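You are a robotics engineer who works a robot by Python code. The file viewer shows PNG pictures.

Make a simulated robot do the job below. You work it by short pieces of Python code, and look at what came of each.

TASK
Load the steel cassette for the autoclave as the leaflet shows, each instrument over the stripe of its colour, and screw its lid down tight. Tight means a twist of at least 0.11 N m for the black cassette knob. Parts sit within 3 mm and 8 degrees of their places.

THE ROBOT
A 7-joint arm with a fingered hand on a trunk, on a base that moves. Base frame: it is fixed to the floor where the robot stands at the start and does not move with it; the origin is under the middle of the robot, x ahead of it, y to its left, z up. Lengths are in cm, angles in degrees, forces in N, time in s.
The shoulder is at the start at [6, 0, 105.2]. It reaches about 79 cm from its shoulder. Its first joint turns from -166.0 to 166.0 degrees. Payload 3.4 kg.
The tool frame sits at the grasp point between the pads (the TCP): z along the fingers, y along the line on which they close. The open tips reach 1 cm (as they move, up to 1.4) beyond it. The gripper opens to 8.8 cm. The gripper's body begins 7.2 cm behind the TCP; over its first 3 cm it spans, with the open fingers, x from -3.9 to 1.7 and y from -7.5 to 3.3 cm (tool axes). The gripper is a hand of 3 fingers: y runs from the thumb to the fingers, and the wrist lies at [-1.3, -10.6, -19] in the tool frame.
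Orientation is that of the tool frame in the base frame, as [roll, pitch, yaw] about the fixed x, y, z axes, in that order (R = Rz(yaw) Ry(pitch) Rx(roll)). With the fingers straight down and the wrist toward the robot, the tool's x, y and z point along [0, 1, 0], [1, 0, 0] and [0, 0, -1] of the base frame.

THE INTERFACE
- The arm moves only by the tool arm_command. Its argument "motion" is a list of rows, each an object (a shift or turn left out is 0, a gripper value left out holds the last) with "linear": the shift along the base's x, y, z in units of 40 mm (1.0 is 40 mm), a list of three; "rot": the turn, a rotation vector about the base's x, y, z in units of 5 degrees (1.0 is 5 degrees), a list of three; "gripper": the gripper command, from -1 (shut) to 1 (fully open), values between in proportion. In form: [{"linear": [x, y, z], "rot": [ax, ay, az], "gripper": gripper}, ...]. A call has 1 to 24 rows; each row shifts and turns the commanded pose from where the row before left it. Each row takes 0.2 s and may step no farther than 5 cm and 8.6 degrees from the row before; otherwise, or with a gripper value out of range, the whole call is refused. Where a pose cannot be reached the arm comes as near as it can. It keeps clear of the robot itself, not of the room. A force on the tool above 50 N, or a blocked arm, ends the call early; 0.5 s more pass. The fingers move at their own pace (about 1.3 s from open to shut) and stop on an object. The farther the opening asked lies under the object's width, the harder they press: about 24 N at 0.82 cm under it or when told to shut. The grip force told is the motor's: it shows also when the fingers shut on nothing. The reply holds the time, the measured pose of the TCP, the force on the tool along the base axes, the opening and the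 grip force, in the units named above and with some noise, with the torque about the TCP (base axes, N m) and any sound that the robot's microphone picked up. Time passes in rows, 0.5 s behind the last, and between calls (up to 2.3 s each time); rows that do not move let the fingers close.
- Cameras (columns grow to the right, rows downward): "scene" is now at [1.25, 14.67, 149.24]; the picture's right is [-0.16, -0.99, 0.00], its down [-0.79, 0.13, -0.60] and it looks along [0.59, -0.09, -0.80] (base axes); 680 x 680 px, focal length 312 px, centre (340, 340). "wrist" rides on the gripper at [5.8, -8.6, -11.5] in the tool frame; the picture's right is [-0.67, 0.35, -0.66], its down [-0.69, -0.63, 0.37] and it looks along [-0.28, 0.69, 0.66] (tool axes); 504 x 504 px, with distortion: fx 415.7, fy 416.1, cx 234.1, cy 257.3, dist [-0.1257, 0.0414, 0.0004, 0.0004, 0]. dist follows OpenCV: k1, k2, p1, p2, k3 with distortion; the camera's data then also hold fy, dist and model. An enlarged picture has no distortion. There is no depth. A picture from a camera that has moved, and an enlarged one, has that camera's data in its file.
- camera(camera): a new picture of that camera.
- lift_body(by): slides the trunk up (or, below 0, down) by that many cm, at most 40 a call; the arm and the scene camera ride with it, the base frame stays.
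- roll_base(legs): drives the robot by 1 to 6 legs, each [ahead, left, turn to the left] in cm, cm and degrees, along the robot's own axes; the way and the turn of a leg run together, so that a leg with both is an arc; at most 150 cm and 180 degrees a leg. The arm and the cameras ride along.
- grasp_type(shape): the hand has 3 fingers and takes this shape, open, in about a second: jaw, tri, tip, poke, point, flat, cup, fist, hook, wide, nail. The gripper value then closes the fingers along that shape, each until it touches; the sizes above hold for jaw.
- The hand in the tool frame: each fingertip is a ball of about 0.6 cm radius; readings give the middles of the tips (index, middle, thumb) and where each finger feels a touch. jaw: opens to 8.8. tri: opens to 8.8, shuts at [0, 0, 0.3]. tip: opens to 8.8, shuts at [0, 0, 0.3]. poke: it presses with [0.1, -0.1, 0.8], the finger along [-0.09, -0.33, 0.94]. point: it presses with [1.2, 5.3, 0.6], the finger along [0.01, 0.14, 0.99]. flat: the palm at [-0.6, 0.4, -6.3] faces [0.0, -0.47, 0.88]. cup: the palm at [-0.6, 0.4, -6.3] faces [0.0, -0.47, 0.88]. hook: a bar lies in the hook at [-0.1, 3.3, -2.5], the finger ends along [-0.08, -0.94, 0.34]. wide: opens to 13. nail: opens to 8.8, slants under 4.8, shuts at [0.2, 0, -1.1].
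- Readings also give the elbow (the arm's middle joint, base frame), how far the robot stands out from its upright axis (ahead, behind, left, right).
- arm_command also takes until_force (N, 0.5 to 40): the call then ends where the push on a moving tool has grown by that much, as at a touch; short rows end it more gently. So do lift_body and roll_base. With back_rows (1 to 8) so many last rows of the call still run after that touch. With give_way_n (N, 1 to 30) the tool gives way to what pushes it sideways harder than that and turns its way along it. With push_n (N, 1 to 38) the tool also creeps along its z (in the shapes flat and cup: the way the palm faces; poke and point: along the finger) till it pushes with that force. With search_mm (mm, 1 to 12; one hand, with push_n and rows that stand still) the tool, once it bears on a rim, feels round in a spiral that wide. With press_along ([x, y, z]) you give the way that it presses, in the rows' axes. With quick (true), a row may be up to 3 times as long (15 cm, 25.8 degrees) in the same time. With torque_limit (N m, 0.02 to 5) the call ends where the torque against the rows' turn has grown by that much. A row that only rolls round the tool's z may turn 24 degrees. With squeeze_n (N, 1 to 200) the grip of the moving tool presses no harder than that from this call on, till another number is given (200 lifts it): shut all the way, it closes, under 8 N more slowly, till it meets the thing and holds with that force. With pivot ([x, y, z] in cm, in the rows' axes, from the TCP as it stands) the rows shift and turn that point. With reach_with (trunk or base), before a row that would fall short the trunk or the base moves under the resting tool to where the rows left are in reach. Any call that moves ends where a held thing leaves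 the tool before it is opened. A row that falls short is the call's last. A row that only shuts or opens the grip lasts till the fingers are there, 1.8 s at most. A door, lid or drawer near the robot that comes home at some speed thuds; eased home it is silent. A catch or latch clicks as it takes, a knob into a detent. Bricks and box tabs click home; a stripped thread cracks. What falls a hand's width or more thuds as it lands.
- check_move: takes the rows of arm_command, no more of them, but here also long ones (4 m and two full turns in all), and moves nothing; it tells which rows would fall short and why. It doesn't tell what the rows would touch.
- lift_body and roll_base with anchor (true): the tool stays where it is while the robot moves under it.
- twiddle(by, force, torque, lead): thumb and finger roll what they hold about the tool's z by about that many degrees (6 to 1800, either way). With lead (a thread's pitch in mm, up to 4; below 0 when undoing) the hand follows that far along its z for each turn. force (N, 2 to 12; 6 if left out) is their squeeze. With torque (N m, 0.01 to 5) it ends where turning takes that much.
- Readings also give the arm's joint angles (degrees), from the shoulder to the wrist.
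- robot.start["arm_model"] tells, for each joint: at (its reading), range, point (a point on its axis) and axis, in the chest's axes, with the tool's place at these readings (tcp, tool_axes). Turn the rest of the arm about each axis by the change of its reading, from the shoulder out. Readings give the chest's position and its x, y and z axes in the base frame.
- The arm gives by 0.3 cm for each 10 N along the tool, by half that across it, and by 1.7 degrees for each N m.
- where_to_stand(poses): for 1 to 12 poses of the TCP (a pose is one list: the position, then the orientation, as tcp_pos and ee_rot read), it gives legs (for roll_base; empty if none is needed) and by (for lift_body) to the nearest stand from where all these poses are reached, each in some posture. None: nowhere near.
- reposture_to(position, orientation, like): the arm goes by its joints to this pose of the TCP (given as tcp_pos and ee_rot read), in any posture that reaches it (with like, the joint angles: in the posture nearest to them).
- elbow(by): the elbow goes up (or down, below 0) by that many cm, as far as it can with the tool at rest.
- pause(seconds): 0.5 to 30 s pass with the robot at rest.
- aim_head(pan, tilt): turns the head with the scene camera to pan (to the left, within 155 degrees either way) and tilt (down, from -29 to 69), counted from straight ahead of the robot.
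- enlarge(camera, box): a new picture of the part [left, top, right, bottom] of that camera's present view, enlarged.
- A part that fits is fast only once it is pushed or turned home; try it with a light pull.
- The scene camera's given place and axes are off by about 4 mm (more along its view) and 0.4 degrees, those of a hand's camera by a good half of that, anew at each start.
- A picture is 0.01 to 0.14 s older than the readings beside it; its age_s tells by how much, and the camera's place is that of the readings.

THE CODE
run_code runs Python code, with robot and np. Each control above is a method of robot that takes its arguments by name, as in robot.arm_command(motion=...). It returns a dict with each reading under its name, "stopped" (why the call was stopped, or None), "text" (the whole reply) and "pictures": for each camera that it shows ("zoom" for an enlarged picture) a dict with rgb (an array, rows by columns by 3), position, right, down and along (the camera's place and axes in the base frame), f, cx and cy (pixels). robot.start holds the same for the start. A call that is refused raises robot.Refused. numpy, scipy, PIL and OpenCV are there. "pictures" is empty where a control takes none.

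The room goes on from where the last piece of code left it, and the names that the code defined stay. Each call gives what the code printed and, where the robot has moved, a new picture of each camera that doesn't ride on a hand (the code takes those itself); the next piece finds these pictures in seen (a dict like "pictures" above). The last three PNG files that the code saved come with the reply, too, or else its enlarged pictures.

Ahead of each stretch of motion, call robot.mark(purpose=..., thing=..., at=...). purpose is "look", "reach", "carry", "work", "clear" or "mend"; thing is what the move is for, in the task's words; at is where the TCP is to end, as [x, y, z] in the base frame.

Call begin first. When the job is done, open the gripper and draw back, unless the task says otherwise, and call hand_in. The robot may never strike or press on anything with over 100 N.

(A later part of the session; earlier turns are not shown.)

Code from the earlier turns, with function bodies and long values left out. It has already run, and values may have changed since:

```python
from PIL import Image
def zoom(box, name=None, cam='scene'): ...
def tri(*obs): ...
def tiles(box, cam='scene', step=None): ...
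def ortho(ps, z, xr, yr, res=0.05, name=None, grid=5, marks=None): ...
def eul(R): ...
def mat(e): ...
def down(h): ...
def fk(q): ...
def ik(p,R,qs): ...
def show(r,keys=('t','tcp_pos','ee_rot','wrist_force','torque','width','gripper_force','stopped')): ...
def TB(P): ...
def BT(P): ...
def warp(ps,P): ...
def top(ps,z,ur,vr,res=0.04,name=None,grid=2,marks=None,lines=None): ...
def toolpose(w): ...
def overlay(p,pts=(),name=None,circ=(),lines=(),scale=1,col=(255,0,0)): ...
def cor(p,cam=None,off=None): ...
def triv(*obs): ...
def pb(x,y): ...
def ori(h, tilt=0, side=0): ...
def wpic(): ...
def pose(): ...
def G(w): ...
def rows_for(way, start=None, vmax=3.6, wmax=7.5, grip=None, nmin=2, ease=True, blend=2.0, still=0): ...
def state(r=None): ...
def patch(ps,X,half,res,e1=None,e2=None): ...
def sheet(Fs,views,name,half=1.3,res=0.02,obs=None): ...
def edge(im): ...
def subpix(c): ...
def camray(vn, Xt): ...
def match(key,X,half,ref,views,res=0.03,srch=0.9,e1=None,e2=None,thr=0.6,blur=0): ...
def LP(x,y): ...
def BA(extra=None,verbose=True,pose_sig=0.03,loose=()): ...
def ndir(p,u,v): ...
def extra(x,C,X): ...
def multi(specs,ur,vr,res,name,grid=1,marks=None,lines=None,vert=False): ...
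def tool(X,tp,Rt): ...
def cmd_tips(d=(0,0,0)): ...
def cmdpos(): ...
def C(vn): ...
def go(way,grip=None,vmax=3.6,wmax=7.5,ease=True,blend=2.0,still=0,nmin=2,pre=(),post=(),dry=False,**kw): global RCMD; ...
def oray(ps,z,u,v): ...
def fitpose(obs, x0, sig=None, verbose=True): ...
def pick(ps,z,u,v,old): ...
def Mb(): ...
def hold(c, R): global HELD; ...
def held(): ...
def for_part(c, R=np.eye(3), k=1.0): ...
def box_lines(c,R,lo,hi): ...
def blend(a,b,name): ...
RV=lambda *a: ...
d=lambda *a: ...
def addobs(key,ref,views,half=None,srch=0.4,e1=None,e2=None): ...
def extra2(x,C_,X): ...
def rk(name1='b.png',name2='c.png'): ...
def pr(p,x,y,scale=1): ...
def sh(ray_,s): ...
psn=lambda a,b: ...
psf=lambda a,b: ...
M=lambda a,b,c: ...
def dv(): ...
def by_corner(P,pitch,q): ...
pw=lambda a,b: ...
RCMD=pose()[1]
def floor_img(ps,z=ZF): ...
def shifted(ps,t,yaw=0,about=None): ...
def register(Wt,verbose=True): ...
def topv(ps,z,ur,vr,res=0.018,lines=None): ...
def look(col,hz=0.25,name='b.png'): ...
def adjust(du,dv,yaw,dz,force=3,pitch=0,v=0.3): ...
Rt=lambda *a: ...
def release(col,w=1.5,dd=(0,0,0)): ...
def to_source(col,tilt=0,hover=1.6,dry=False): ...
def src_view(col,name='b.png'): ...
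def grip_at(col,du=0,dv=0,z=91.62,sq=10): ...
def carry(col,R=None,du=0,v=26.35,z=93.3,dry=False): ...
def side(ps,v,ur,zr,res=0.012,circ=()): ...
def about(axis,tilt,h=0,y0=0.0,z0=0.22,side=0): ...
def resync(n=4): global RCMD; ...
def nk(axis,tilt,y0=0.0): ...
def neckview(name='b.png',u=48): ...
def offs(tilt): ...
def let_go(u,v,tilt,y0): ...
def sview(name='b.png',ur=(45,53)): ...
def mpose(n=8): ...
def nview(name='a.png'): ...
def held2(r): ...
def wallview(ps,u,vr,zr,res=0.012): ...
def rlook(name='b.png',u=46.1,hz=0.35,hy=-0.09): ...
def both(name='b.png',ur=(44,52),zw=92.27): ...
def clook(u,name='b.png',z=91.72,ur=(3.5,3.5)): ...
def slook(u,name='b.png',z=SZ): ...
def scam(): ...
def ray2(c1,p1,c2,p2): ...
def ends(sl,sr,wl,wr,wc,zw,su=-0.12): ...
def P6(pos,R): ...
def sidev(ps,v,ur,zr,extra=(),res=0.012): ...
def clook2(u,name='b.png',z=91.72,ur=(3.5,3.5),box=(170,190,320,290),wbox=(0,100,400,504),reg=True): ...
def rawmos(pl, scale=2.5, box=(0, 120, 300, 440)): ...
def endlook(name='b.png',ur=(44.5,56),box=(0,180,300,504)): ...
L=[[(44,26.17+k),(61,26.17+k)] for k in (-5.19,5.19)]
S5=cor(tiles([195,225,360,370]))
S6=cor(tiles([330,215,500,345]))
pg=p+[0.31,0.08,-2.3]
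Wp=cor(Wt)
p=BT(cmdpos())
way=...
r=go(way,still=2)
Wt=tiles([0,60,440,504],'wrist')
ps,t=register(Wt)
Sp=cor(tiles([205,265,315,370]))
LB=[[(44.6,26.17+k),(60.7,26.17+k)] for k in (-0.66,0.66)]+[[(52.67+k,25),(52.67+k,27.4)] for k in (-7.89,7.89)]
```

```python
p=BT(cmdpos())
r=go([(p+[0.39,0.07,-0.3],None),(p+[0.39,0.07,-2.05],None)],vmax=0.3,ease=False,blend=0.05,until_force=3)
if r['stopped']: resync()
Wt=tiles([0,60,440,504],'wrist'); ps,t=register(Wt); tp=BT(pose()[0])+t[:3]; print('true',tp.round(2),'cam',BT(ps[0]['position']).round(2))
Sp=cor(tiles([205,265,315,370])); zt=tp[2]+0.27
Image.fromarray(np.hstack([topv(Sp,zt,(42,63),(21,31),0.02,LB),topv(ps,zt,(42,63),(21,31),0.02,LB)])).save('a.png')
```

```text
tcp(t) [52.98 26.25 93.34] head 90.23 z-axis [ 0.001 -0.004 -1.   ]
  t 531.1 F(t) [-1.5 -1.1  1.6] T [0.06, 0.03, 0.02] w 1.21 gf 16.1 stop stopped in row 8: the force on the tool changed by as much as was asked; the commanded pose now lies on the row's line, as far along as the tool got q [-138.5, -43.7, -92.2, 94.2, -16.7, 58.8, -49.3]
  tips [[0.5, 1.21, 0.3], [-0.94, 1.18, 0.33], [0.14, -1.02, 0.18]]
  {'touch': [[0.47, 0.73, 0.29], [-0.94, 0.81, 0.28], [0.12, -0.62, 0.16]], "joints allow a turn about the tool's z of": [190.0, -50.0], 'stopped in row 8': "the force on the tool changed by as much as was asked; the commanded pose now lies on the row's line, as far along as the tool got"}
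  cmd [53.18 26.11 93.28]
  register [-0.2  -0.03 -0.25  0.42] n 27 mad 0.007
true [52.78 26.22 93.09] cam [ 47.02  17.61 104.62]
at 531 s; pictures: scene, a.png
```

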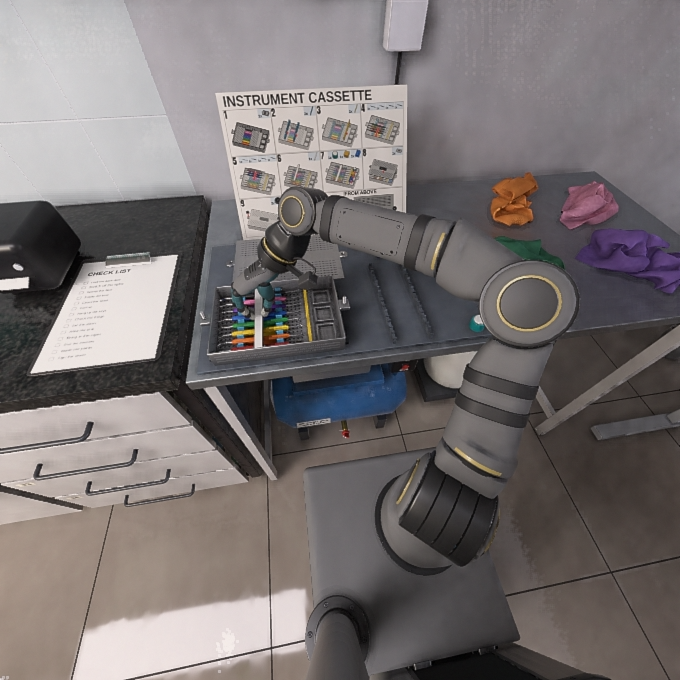

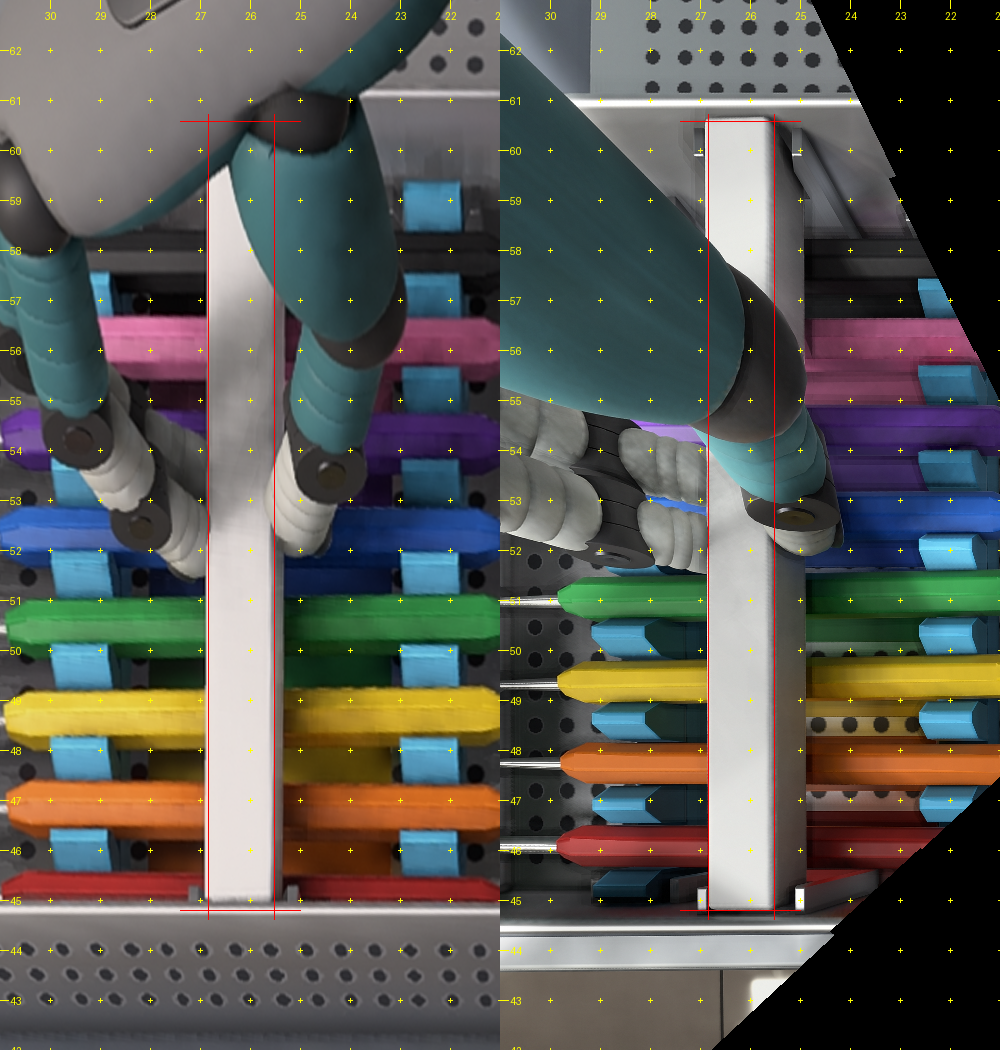

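```python
robot.mark(purpose='clear',thing='white bar',at=[float(x) for x in TB([52.9,24,97.5])])
r=robot.arm_command(motion=[{'linear':d(-0.05,0,0.02),'gripper':G(1.5)},{'linear':d(0,0,0.06),'gripper':G(2.1)},{'linear':d(0,0,0.4),'gripper':G(2.6)},{'linear':d(0,0,1.2)},{'linear':d(0,-0.8,1.6)},{'linear':d(0,-1.4,1.2)}]); state(r)
Wt=tiles([0,60,440,504],'wrist'); ps,t=register(Wt); tp=BT(pose()[0])+t[:3]; print('true',tp.round(2),'cam',BT(ps[0]['position']).round(2))
Sp=cor(tiles([205,265,315,370]))
Image.fromarray(np.hstack([topv(Sp,93.35,(42,63),(21,31),0.02,LB),topv(ps,93.35,(42,63),(21,31),0.02,LB)])).save('a.png')
Image.fromarray(np.hstack([topv(S5,91.3,(43,62),(9,19),0.02),topv(ps,91.3,(43,62),(9,19),0.02)])).save('b.png')
Image.fromarray(np.hstack([topv(S6,92.1,(42,50),(-20,-11),0.016),topv(S6,92.3,(66,74),(-20,-11),0.016)])).save('c.png')
```

```text
tcp(t) [53.24 24.25 97.84] head 90.14 z-axis [ 0.    -0.003 -1.   ]
  t 533.5 F(t) [ 0.5 -0.2  0. ] T [-0.02, -0.02, 0.0] w 2.68 gf 0.0 stop None q [-135.1, -41.9, -87.9, 88.7, -14.7, 66.7, -49.7]
  tips [[0.52, 1.76, 0.26], [-0.94, 1.81, 0.22], [0.02, -1.99, 0.23]]
  {"joints allow a turn about the tool's z of": [190.0, -50.0]}
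  register [-0.28 -0.05 -0.25  0.37] n 78 mad 0.004
true [52.97 24.2  97.59] cam [ 47.2   15.59 109.11]
at 533 s; pictures: scene, a.png, b.png, c.png
```

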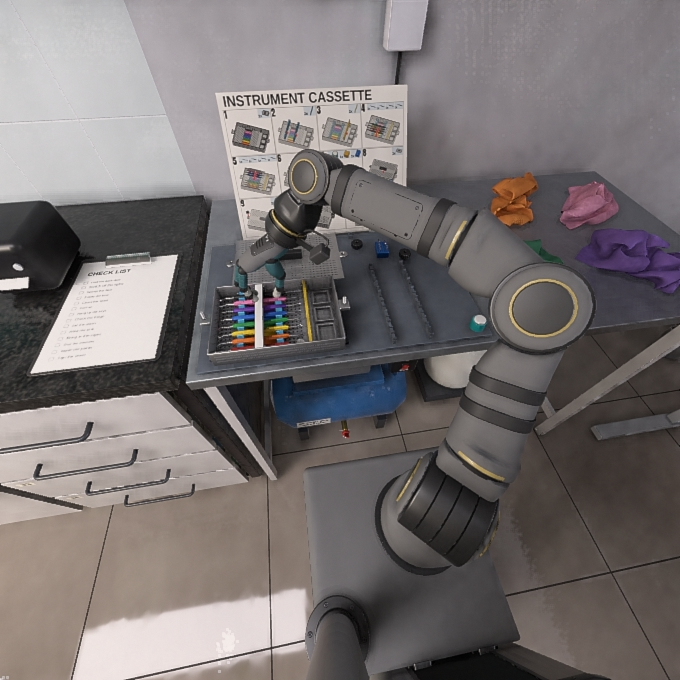

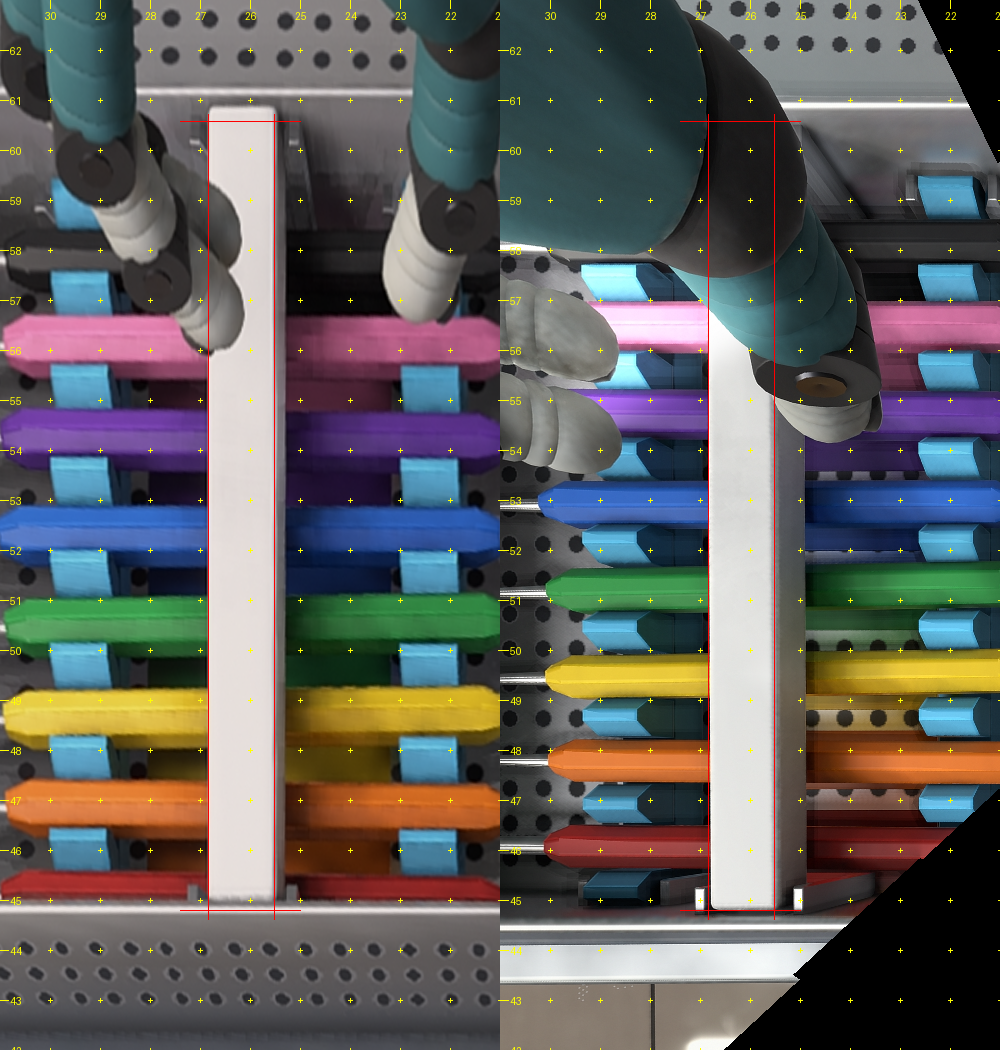

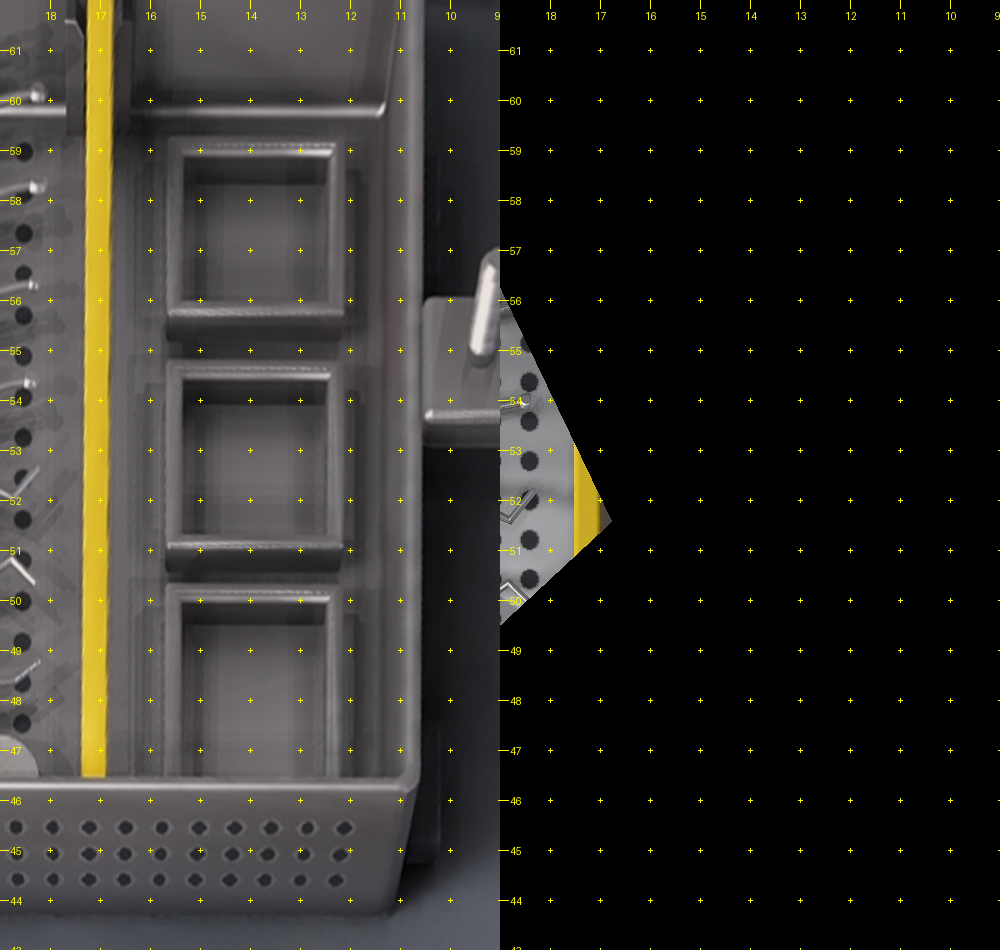

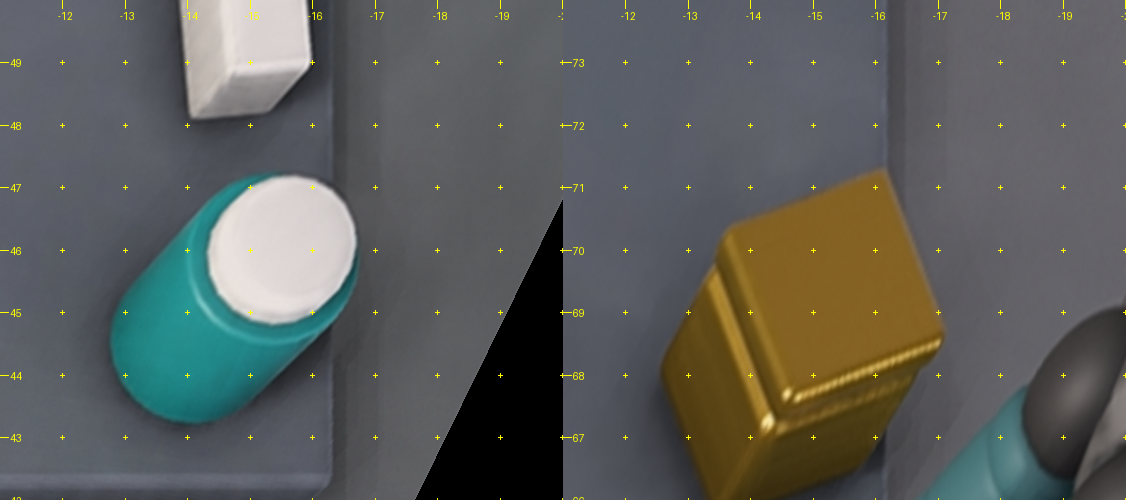

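```python
Sp=cor(tiles([215,215,320,320])); tp=BT(pose()[0]); print(tp)
Image.fromarray(wallview(Sp,53.15,(18,31),(95.5,105),0.0105)).save('a.png')
Image.fromarray(np.hstack([topv(S6,91.6,(66,78),(-10,7),0.016)])).save('b.png')
Sq=cor(tiles([365,225,455,275])); 
Image.fromarray(np.hstack([zoom([368,232,396,260])['rgb'],zoom([422,230,452,260])['rgb']])).save('c.png')
```

```text
[53.24  24.249 97.838]
at 533 s; pictures: a.png, b.png, c.png
```

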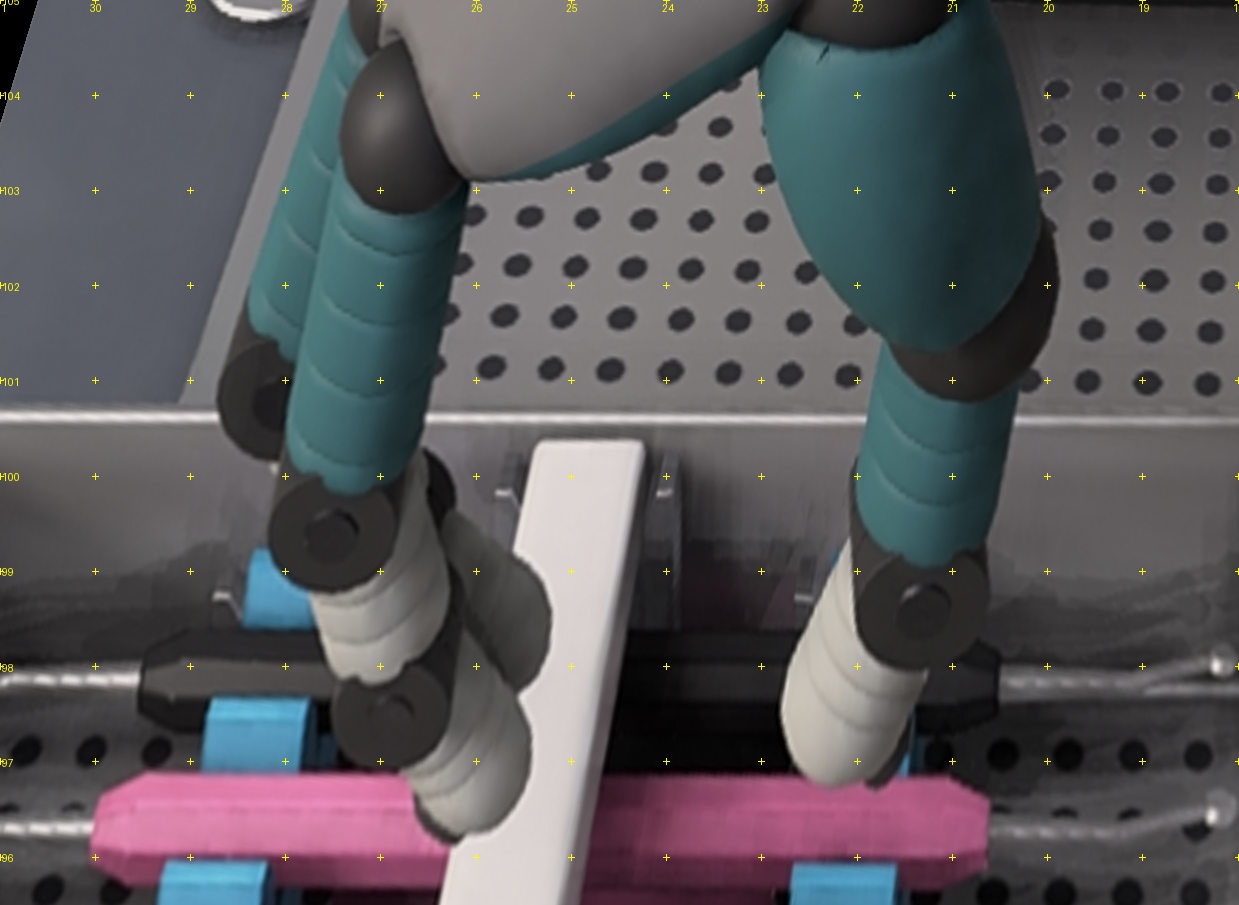

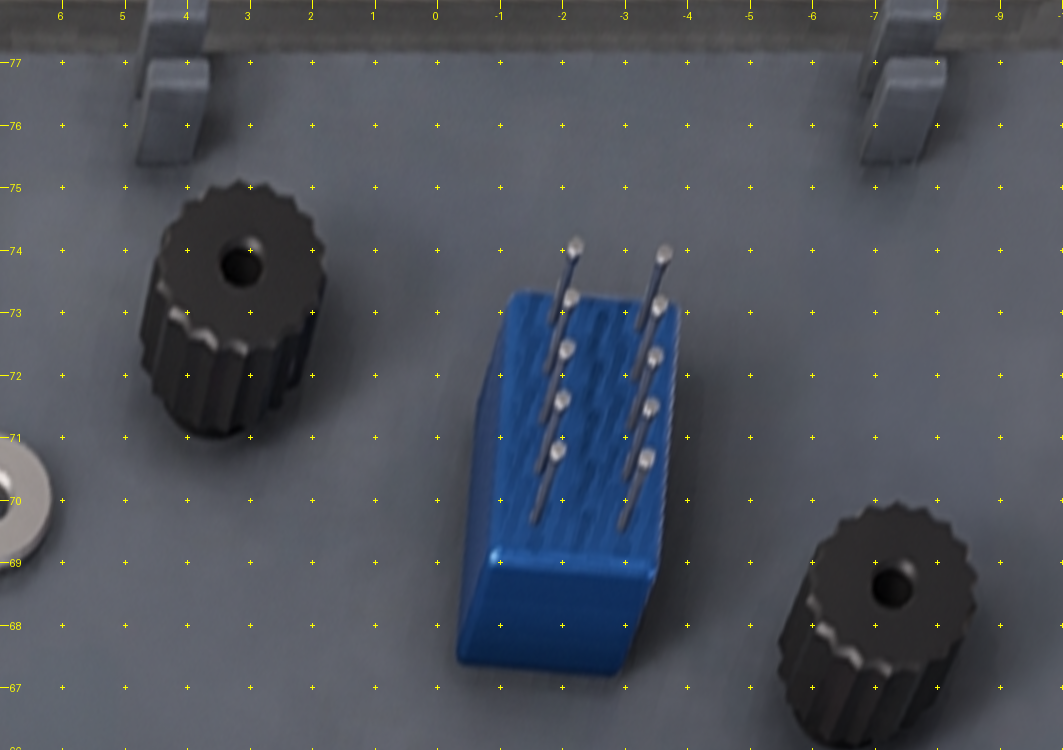

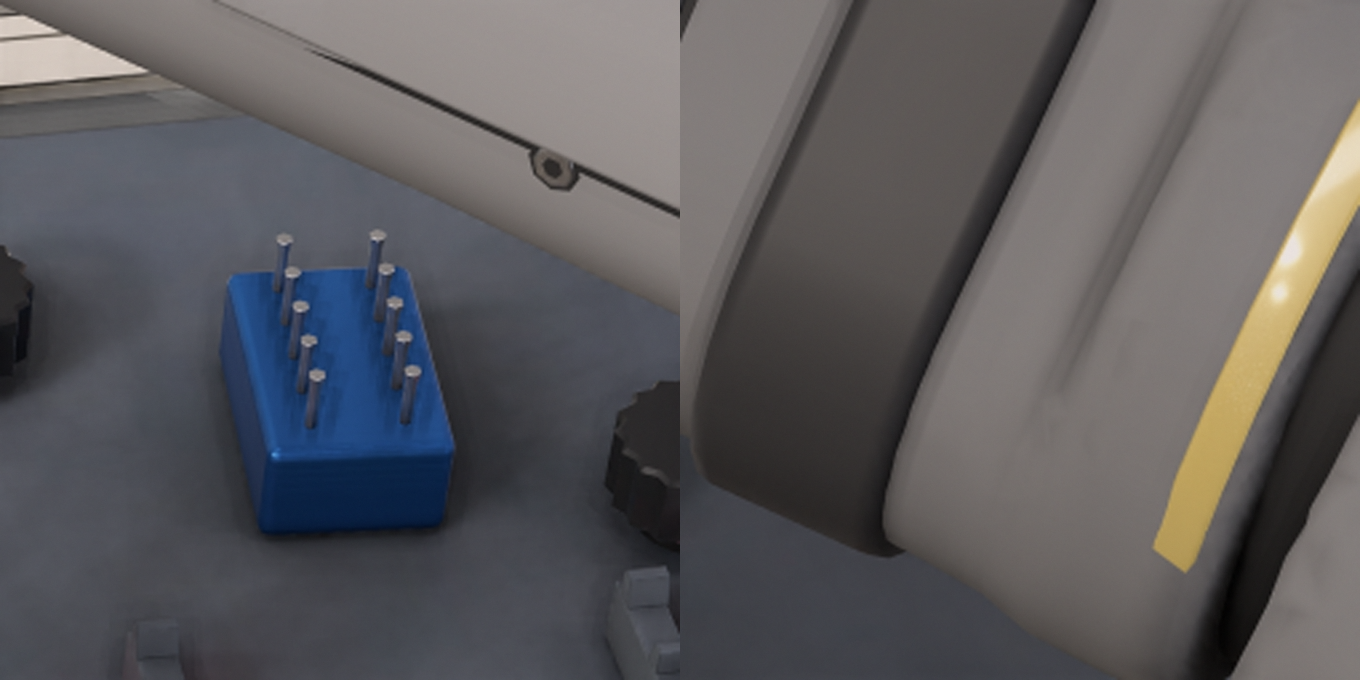

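```python
robot.mark(purpose='reach',thing='teal jar',at=[float(x) for x in TB([45.9,-15.45,91.75])])
resync()
way=[((51.5,8,98.6),ori(55,0)),((46.2,-13,97.5),ori(0,-4)),((45.9,-15.45,95.8),None),((45.9,-15.45,94.0),None)]
go(way,dry=True)
r=go(way,still=2,grip=lambda s:3.7); print(BT(r['elbow']))
Wt=tiles([0,100,400,504],'wrist'); Wp=cor(Wt); print('cam',BT(Wp[0]['position']).round(2))
Image.fromarray(np.hstack([topv(Wp,92.1,(41,50),(-20,-11),0.016),topv(Wp,89.97,(41,50),(-20,-11),0.016)])).save('a.png')
```

```text
16 every row is in reach
fingertips at the last pose, as now bent (base frame): [[49.8, -4.7, 93.8], [50.2, -6.1, 93.8], [46.2, -6.0, 93.7]]
tcp(t) [ 46.03 -15.59  93.98] head 0.13 z-axis [ 0.072 -0.003 -0.997]
  t 538.6 F(t) [ 0.7  0.1 -0.7] T [0.0, -0.01, -0.01] w 3.75 gf 0.1 stop None q [-42.2, -56.4, -59.8, 126.3, -44.2, 49.5, -2.9]
  tips [[0.49, 2.45, 0.3], [-0.92, 2.51, 0.4], [-0.04, -2.42, 0.23]]
  {'mean force': [0.01, -0.04, -0.25], "joints allow a turn about the tool's z of": [0.0, -160.0]}
  cmd [ 45.85 -15.49  94.05]
[  3.193 -13.351 109.58 ]
cam [ 36.62  -9.72 104.81]
at 539 s; pictures: scene, a.png
```

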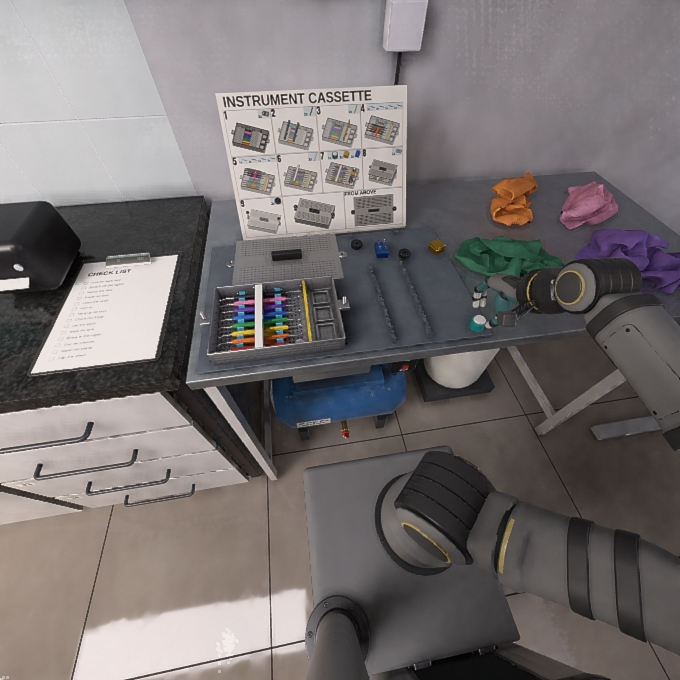

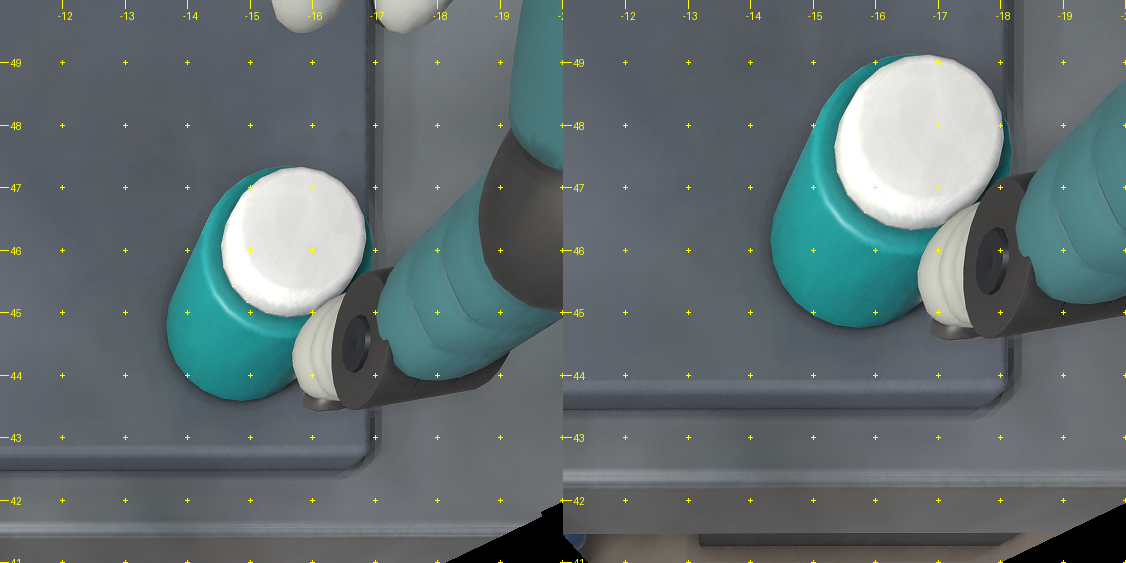

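```python
p=BT(cmdpos()); pg=p+[0.09,0.06,-2.2]
r=go([(p+[0.09,0.06,-0.6],None),(pg,None)],vmax=0.7,blend=0.2,still=1,until_force=3)
ok=False
if not r['stopped']:
    r=robot.arm_command(motion=[{'gripper':-1},{},{}],squeeze_n=8); state(r)
    ok=held2(r) and r['gripper_force']>5
print(ok)
def plook(zs,u,name='a.png',lines=None,ur=4.5,vr=(9.5,18.5),sbox=(285,260,360,370)):
    Wt=tiles([0,100,400,504],'wrist'); ps,t=register(Wt); tp=BT(pose()[0])+t[:3]; print('  true',tp.round(2),'cam',BT(ps[0]['position']).round(2))
    Sp=cor(tiles(list(sbox)))
    Image.fromarray(np.vstack([np.hstack([topv(q,z,(u-ur,u+ur),vr,0.016,lines) for q in (Sp,ps)]) for z in zs])).save(name); return ps,Sp,tp
def sq(u,v,a,b): return [[(u-a,v-b),(u-a,v+b),(u+a,v+b),(u+a,v-b),(u-a,v-b)]]
if ok:
    robot.mark(purpose='carry',thing='teal jar',at=[float(x) for x in TB([57.5,14.0,92.2])])
    p=BT(cmdpos())
    way=[(p+[0,0,2.5],None),((47.5,-11,98.6),None),((57.3,11.0,98.6),ori(0,-4)),((57.5,14.08,97),None),((57.5,14.08,94.3),None)]
    r=go(way,still=2)
    ps,Sp,tp=plook((90.97,92.45),57.5,lines=sq(57.5,13.88,1.47,1.44))
```

```text
tcp(t) [ 46.08 -15.57  91.85] head 0.03 z-axis [ 0.07  -0.003 -0.998]
  t 540.0 F(t) [-0.3  0.2 -0.7] T [0.02, 0.01, 0.04] w 3.75 gf 0.0 stop None q [-41.8, -56.1, -62.6, 129.1, -45.8, 45.8, -2.8]
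  tips [[0.49, 2.45, 0.3], [-0.92, 2.51, 0.4], [-0.04, -2.42, 0.23]]
  {"joints allow a turn about the tool's z of": [0.0, -170.0]}
  cmd [ 45.95 -15.43  91.84]
tcp(t) [ 46.09 -15.58  91.88] head 0.03 z-axis [ 0.07  -0.003 -0.998]
  t 541.8 F(t) [ 0.3 -0.3  0.4] T [-0.03, -0.02, 0.0] w 2.29 gf 8.4 stop None q [-41.8, -56.1, -62.6, 129.1, -45.8, 45.8, -2.8]
  tips [[0.63, 1.57, 0.27], [-0.85, 1.45, 0.28], [0.0, -1.91, 0.19]]
  {'mean force': [0.2, -0.09, 0.05], 'touch': [[0.43, 1.32, 0.32], [-0.72, 1.15, 0.31], [-0.01, -1.37, 0.14]], "joints allow a turn about the tool's z of": [0.0, -170.0]}
True
tcp(t) [57.57 14.07 94.24] head 0.01 z-axis [ 0.07  -0.002 -0.998]
  t 545.3 F(t) [-0.2 -0.8 -0.4] T [0.01, 0.05, 0.04] w 2.33 gf 7.8 stop None q [-56.0, -8.5, -34.4, 116.7, -32.3, 34.9, 40.8]
  tips [[0.63, 1.57, 0.27], [-0.85, 1.45, 0.28], [0.05, -1.8, 0.26]]
  {'mean force': [-0.03, -0.19, -0.08], 'touch': [[0.37, 1.32, 0.35], [-0.67, 1.17, 0.39], [0.0, -1.38, 0.22]], "joints allow a turn about the tool's z of": [130.0, -150.0]}
  cmd [57.48 14.08 94.32]
  register [-0.17 -0.14 -0.04  0.28] n 58 mad 0.004
  true [57.4  13.92 94.2 ] cam [ 48.06  19.77 105.05]
at 545 s; pictures: scene, a.png
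```

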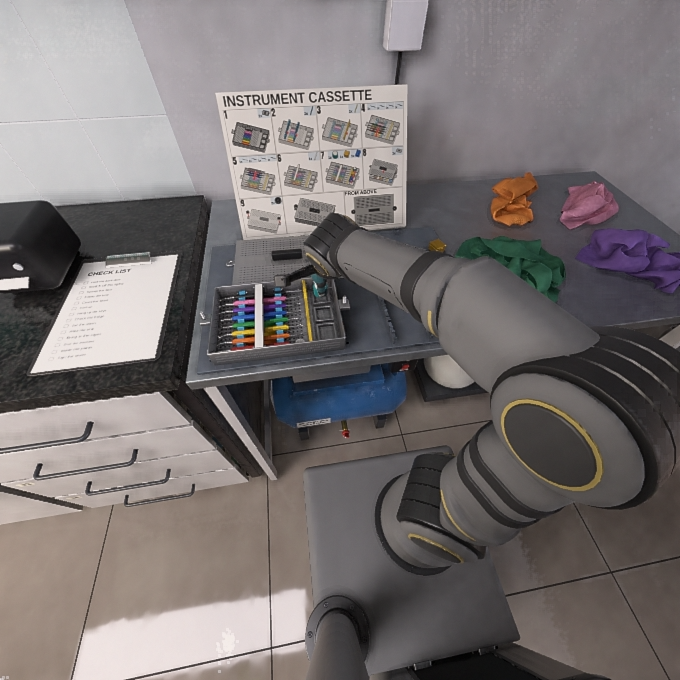

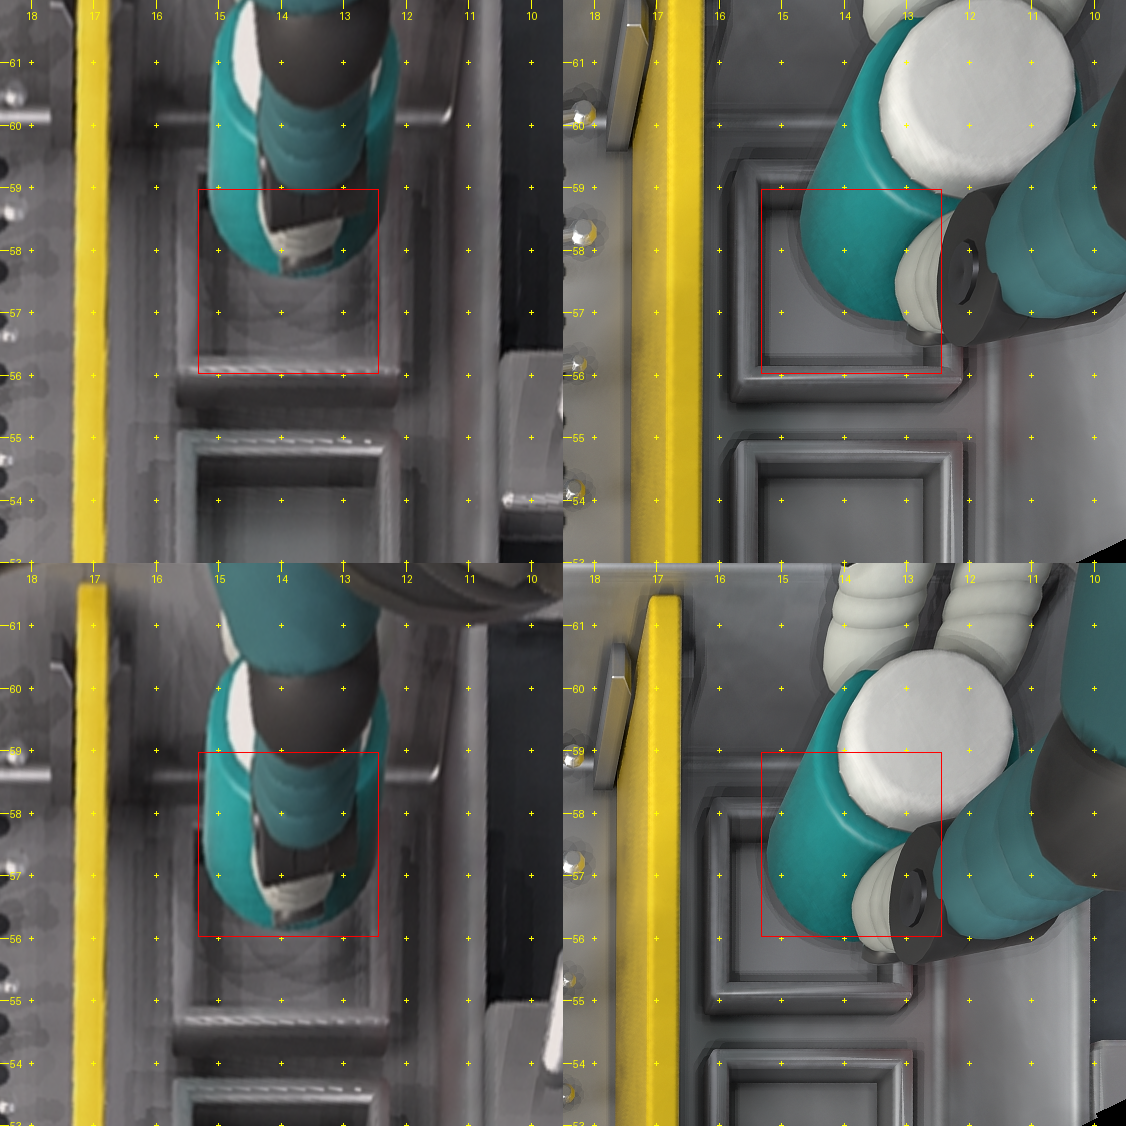

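```python
p=BT(cmdpos())
r=go([(p+[0.24,0.07,-0.4],None),(p+[0.24,0.07,-2.1],None)],vmax=0.3,ease=False,blend=0.05,until_force=2.5)
if r['stopped']: resync()
ps,Sp,tp=plook((90.97,),57.5,lines=sq(57.6,13.92,1.5,1.5))
```

```text
tcp(t) [57.75 14.25 93.03] head 0.04 z-axis [ 0.071 -0.004 -0.997]
  t 547.2 F(t) [-1.  -0.4 -0.5] T [-0.01, -0.02, -0.03] w 1.95 gf 7.5 stop stopped in row 7: the force on the tool changed by as much as was asked; the commanded pose now lies on the row's line, as far along as the tool got q [-55.5, -6.9, -34.2, 117.8, -32.7, 32.5, 42.2]
  tips [[0.48, 1.59, 0.32], [-0.82, 1.42, 0.28], [0.0, -1.93, 0.23]]
  {'touch': [[0.29, 1.28, 0.26], [-0.73, 1.14, 0.28], [-0.02, -1.53, 0.31]], "joints allow a turn about the tool's z of": [130.0, -10.0], 'stopped in row 7': "the force on the tool changed by as much as was asked; the commanded pose now lies on the row's line, as far along as the tool got"}
  cmd [57.71 14.17 93.03]
  register [-0.16 -0.07 -0.09  0.25] n 67 mad 0.005
  true [57.6  14.19 92.94] cam [ 48.24  20.06 103.78]
at 547 s; pictures: scene, a.png
```

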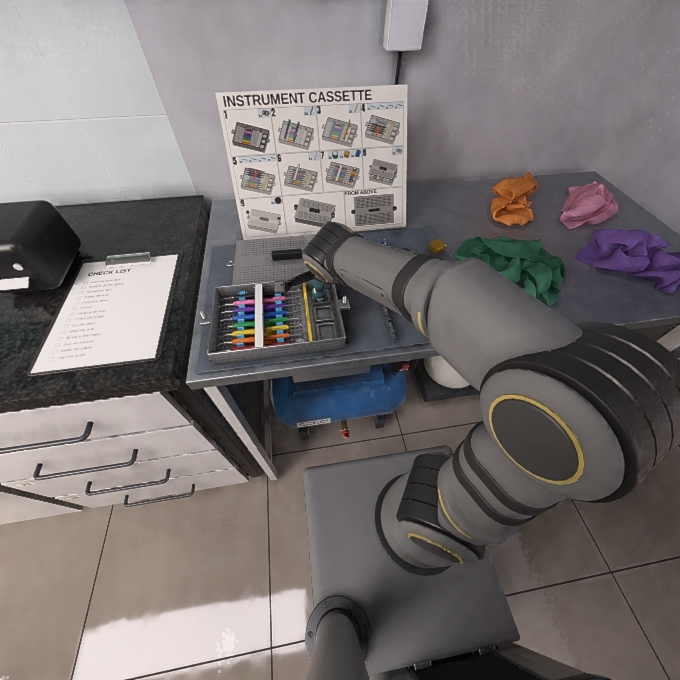

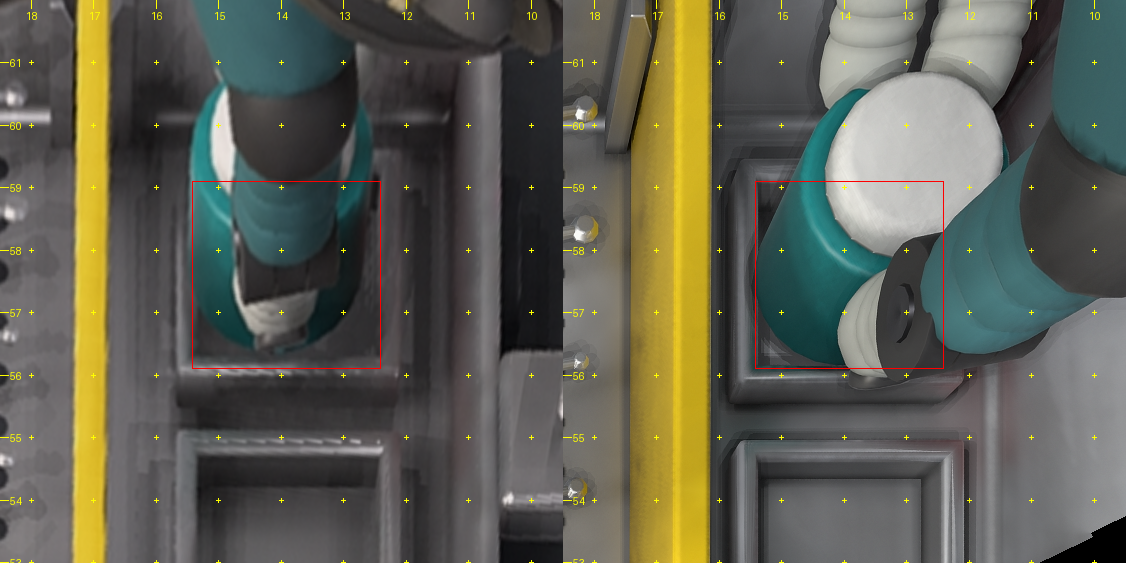

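```python
p=BT(cmdpos())
r=go([(p+[0.03,-0.17,0.02],None),(p+[0.03,-0.17,-0.8],None)],vmax=0.2,ease=False,blend=0.03,until_force=3)
if r['stopped']: resync()
ps,Sp,tp=plook((90.97,),57.5,lines=sq(57.6,13.92,1.5,1.5))
```

```text
tcp(t) [57.61 14.03 92.94] head 0.01 z-axis [ 0.073 -0.003 -0.997]
  t 548.6 F(t) [-1.8  0.1  0.6] T [0.02, -0.02, 0.0] w 2.06 gf 7.9 stop stopped in row 5: the force on the tool changed by as much as was asked; the commanded pose now lies on the row's line, as far along as the tool got q [-55.2, -7.2, -34.1, 118.1, -32.9, 32.3, 42.1]
  tips [[0.48, 1.59, 0.32], [-0.82, 1.42, 0.28], [0.0, -1.93, 0.23]]
  {'touch': [[0.37, 1.2, 0.33], [-0.72, 1.13, 0.27], [0.05, -1.38, 0.3]], "joints allow a turn about the tool's z of": [130.0, -10.0], 'stopped in row 5': "the force on the tool changed by as much as was asked; the commanded pose now lies on the row's line, as far along as the tool got"}
  cmd [57.77 14.   92.94]
  register [-0.08 -0.01 -0.11  0.28] n 61 mad 0.004
  true [57.53 14.03 92.83] cam [ 48.15  19.88 103.66]
at 549 s; pictures: scene, a.png
```

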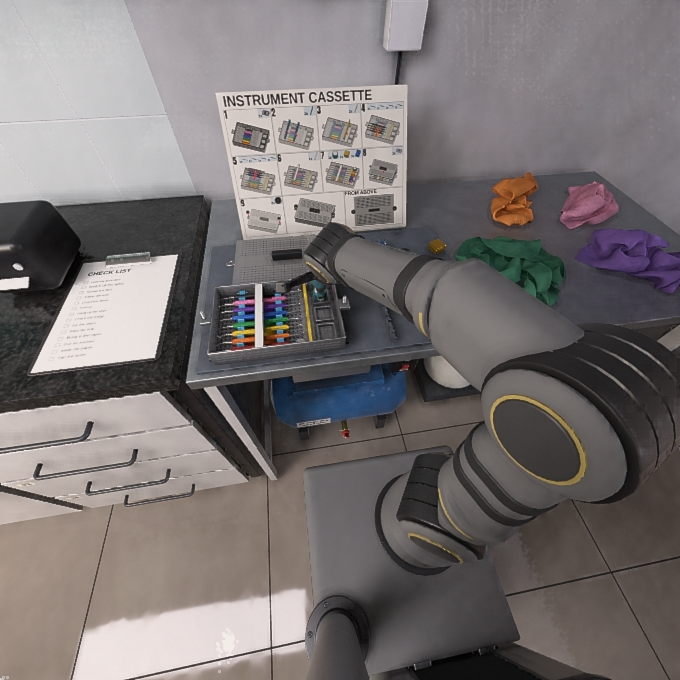

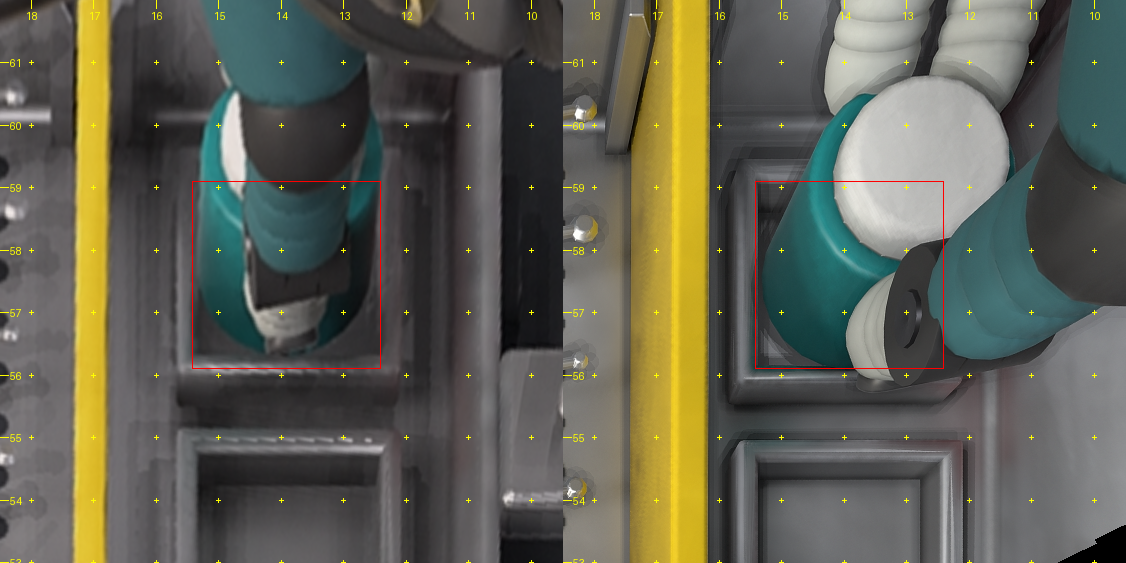

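```python
p=BT(cmdpos()); piv=p+[0,0,-1.9]; Rr=RV(0,-7,0); R=Mb()@Rr@Mb().T@RCMD; p1=piv+Rr@(p-piv); print(p1-p,BT(R[:,2]))
r=go([(p1+[0.03,-0.02,0.05],R),(p1+[0.03,-0.02,-0.5],None)],vmax=0.17,wmax=2.5,ease=False,blend=0.03,until_force=4)
if r['stopped']: resync()
ps,Sp,tp=plook((90.97,),57.5,lines=sq(57.6,13.92,1.5,1.5))
```

```text
[-0.232  0.    -0.014] [ 0.194 -0.003 -0.981]
tcp(t) [57.61 13.89 92.5 ] head 0.10 z-axis [ 0.191 -0.005 -0.982]
  t 550.5 F(t) [2.2 0.1 1. ] T [0.0, -0.02, -0.02] w 2.1 gf 8.2 stop None q [-50.1, -10.4, -27.7, 125.4, -51.6, 26.0, 60.3]
  tips [[0.48, 1.72, 0.31], [-0.93, 1.68, 0.41], [0.01, -1.88, 0.21]]
  {'touch': [[0.38, 1.33, 0.29], [-0.71, 1.14, 0.29], [0.0, -1.34, 0.26]], "joints allow a turn about the tool's z of": [170.0, -10.0]}
  cmd [57.52 14.02 92.43]
  register [-0.18  0.03 -0.11  0.26] n 59 mad 0.004
  true [57.43 13.92 92.39] cam [ 46.82  19.79 101.99]
at 550 s; pictures: scene, a.png
```

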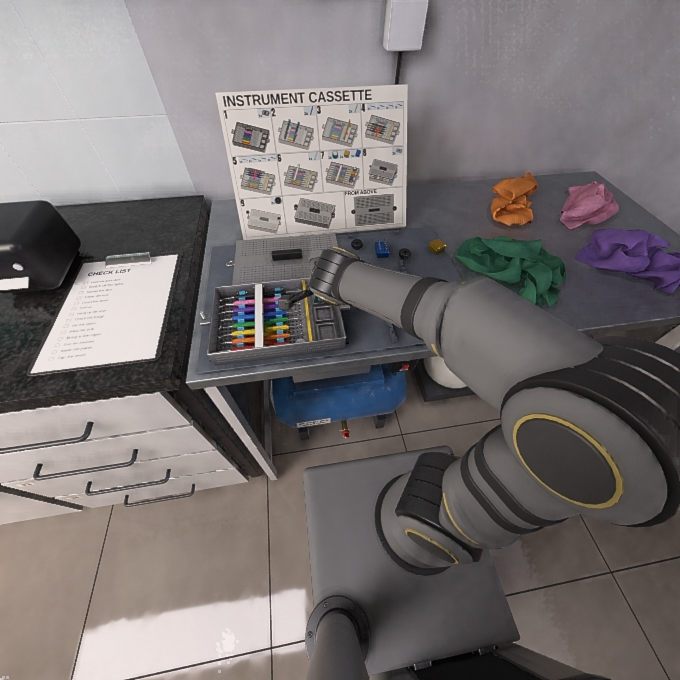

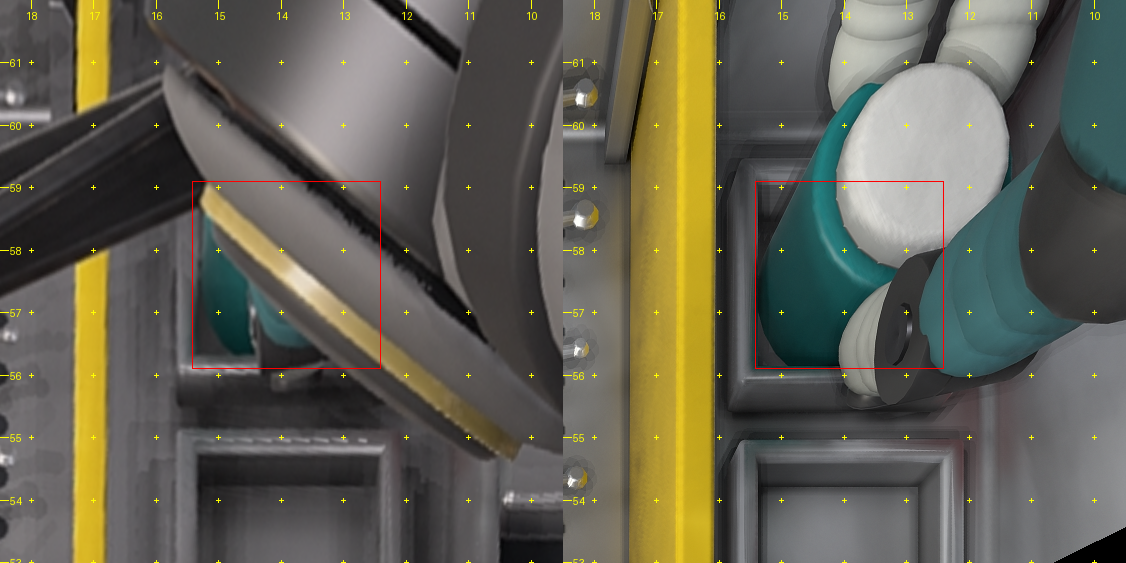

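```python
robot.mark(purpose='clear',thing='teal jar',at=[float(x) for x in TB([56.7,14,96])])
r=robot.arm_command(motion=[{'linear':d(0.03,0,0),'gripper':G(2.7)},{'linear':d(-0.08,0,0.05),'gripper':G(3.1)},{'linear':d(-0.08,0,0.3)},{'linear':d(-0.15,0,0.8)},{'linear':d(-0.15,0,1.2),'gripper':G(3.5)},{'linear':d(-0.1,-0.2,1.5)}]); state(r)
ps,Sp,tp=plook((90.97,92.47),57.5,lines=sq(57.6,13.92,1.5,1.5))
```

```text
tcp(t) [57.01 13.79 96.45] head 0.07 z-axis [ 0.191 -0.005 -0.982]
  t 552.8 F(t) [-0.6 -0.8  0.4] T [0.01, 0.04, 0.0] w 3.52 gf 0.1 stop None q [-51.9, -14.7, -27.6, 121.4, -45.5, 33.3, 52.2]
  tips [[0.58, 2.31, 0.3], [-0.92, 2.4, 0.29], [-0.04, -2.38, 0.13]]
  {"joints allow a turn about the tool's z of": [150.0, -160.0]}
  register [-0.12 -0.02 -0.2   0.17] n 40 mad 0.005
  true [56.9  13.77 96.25] cam [ 46.28  19.64 105.86]
at 553 s; pictures: scene, a.png
```

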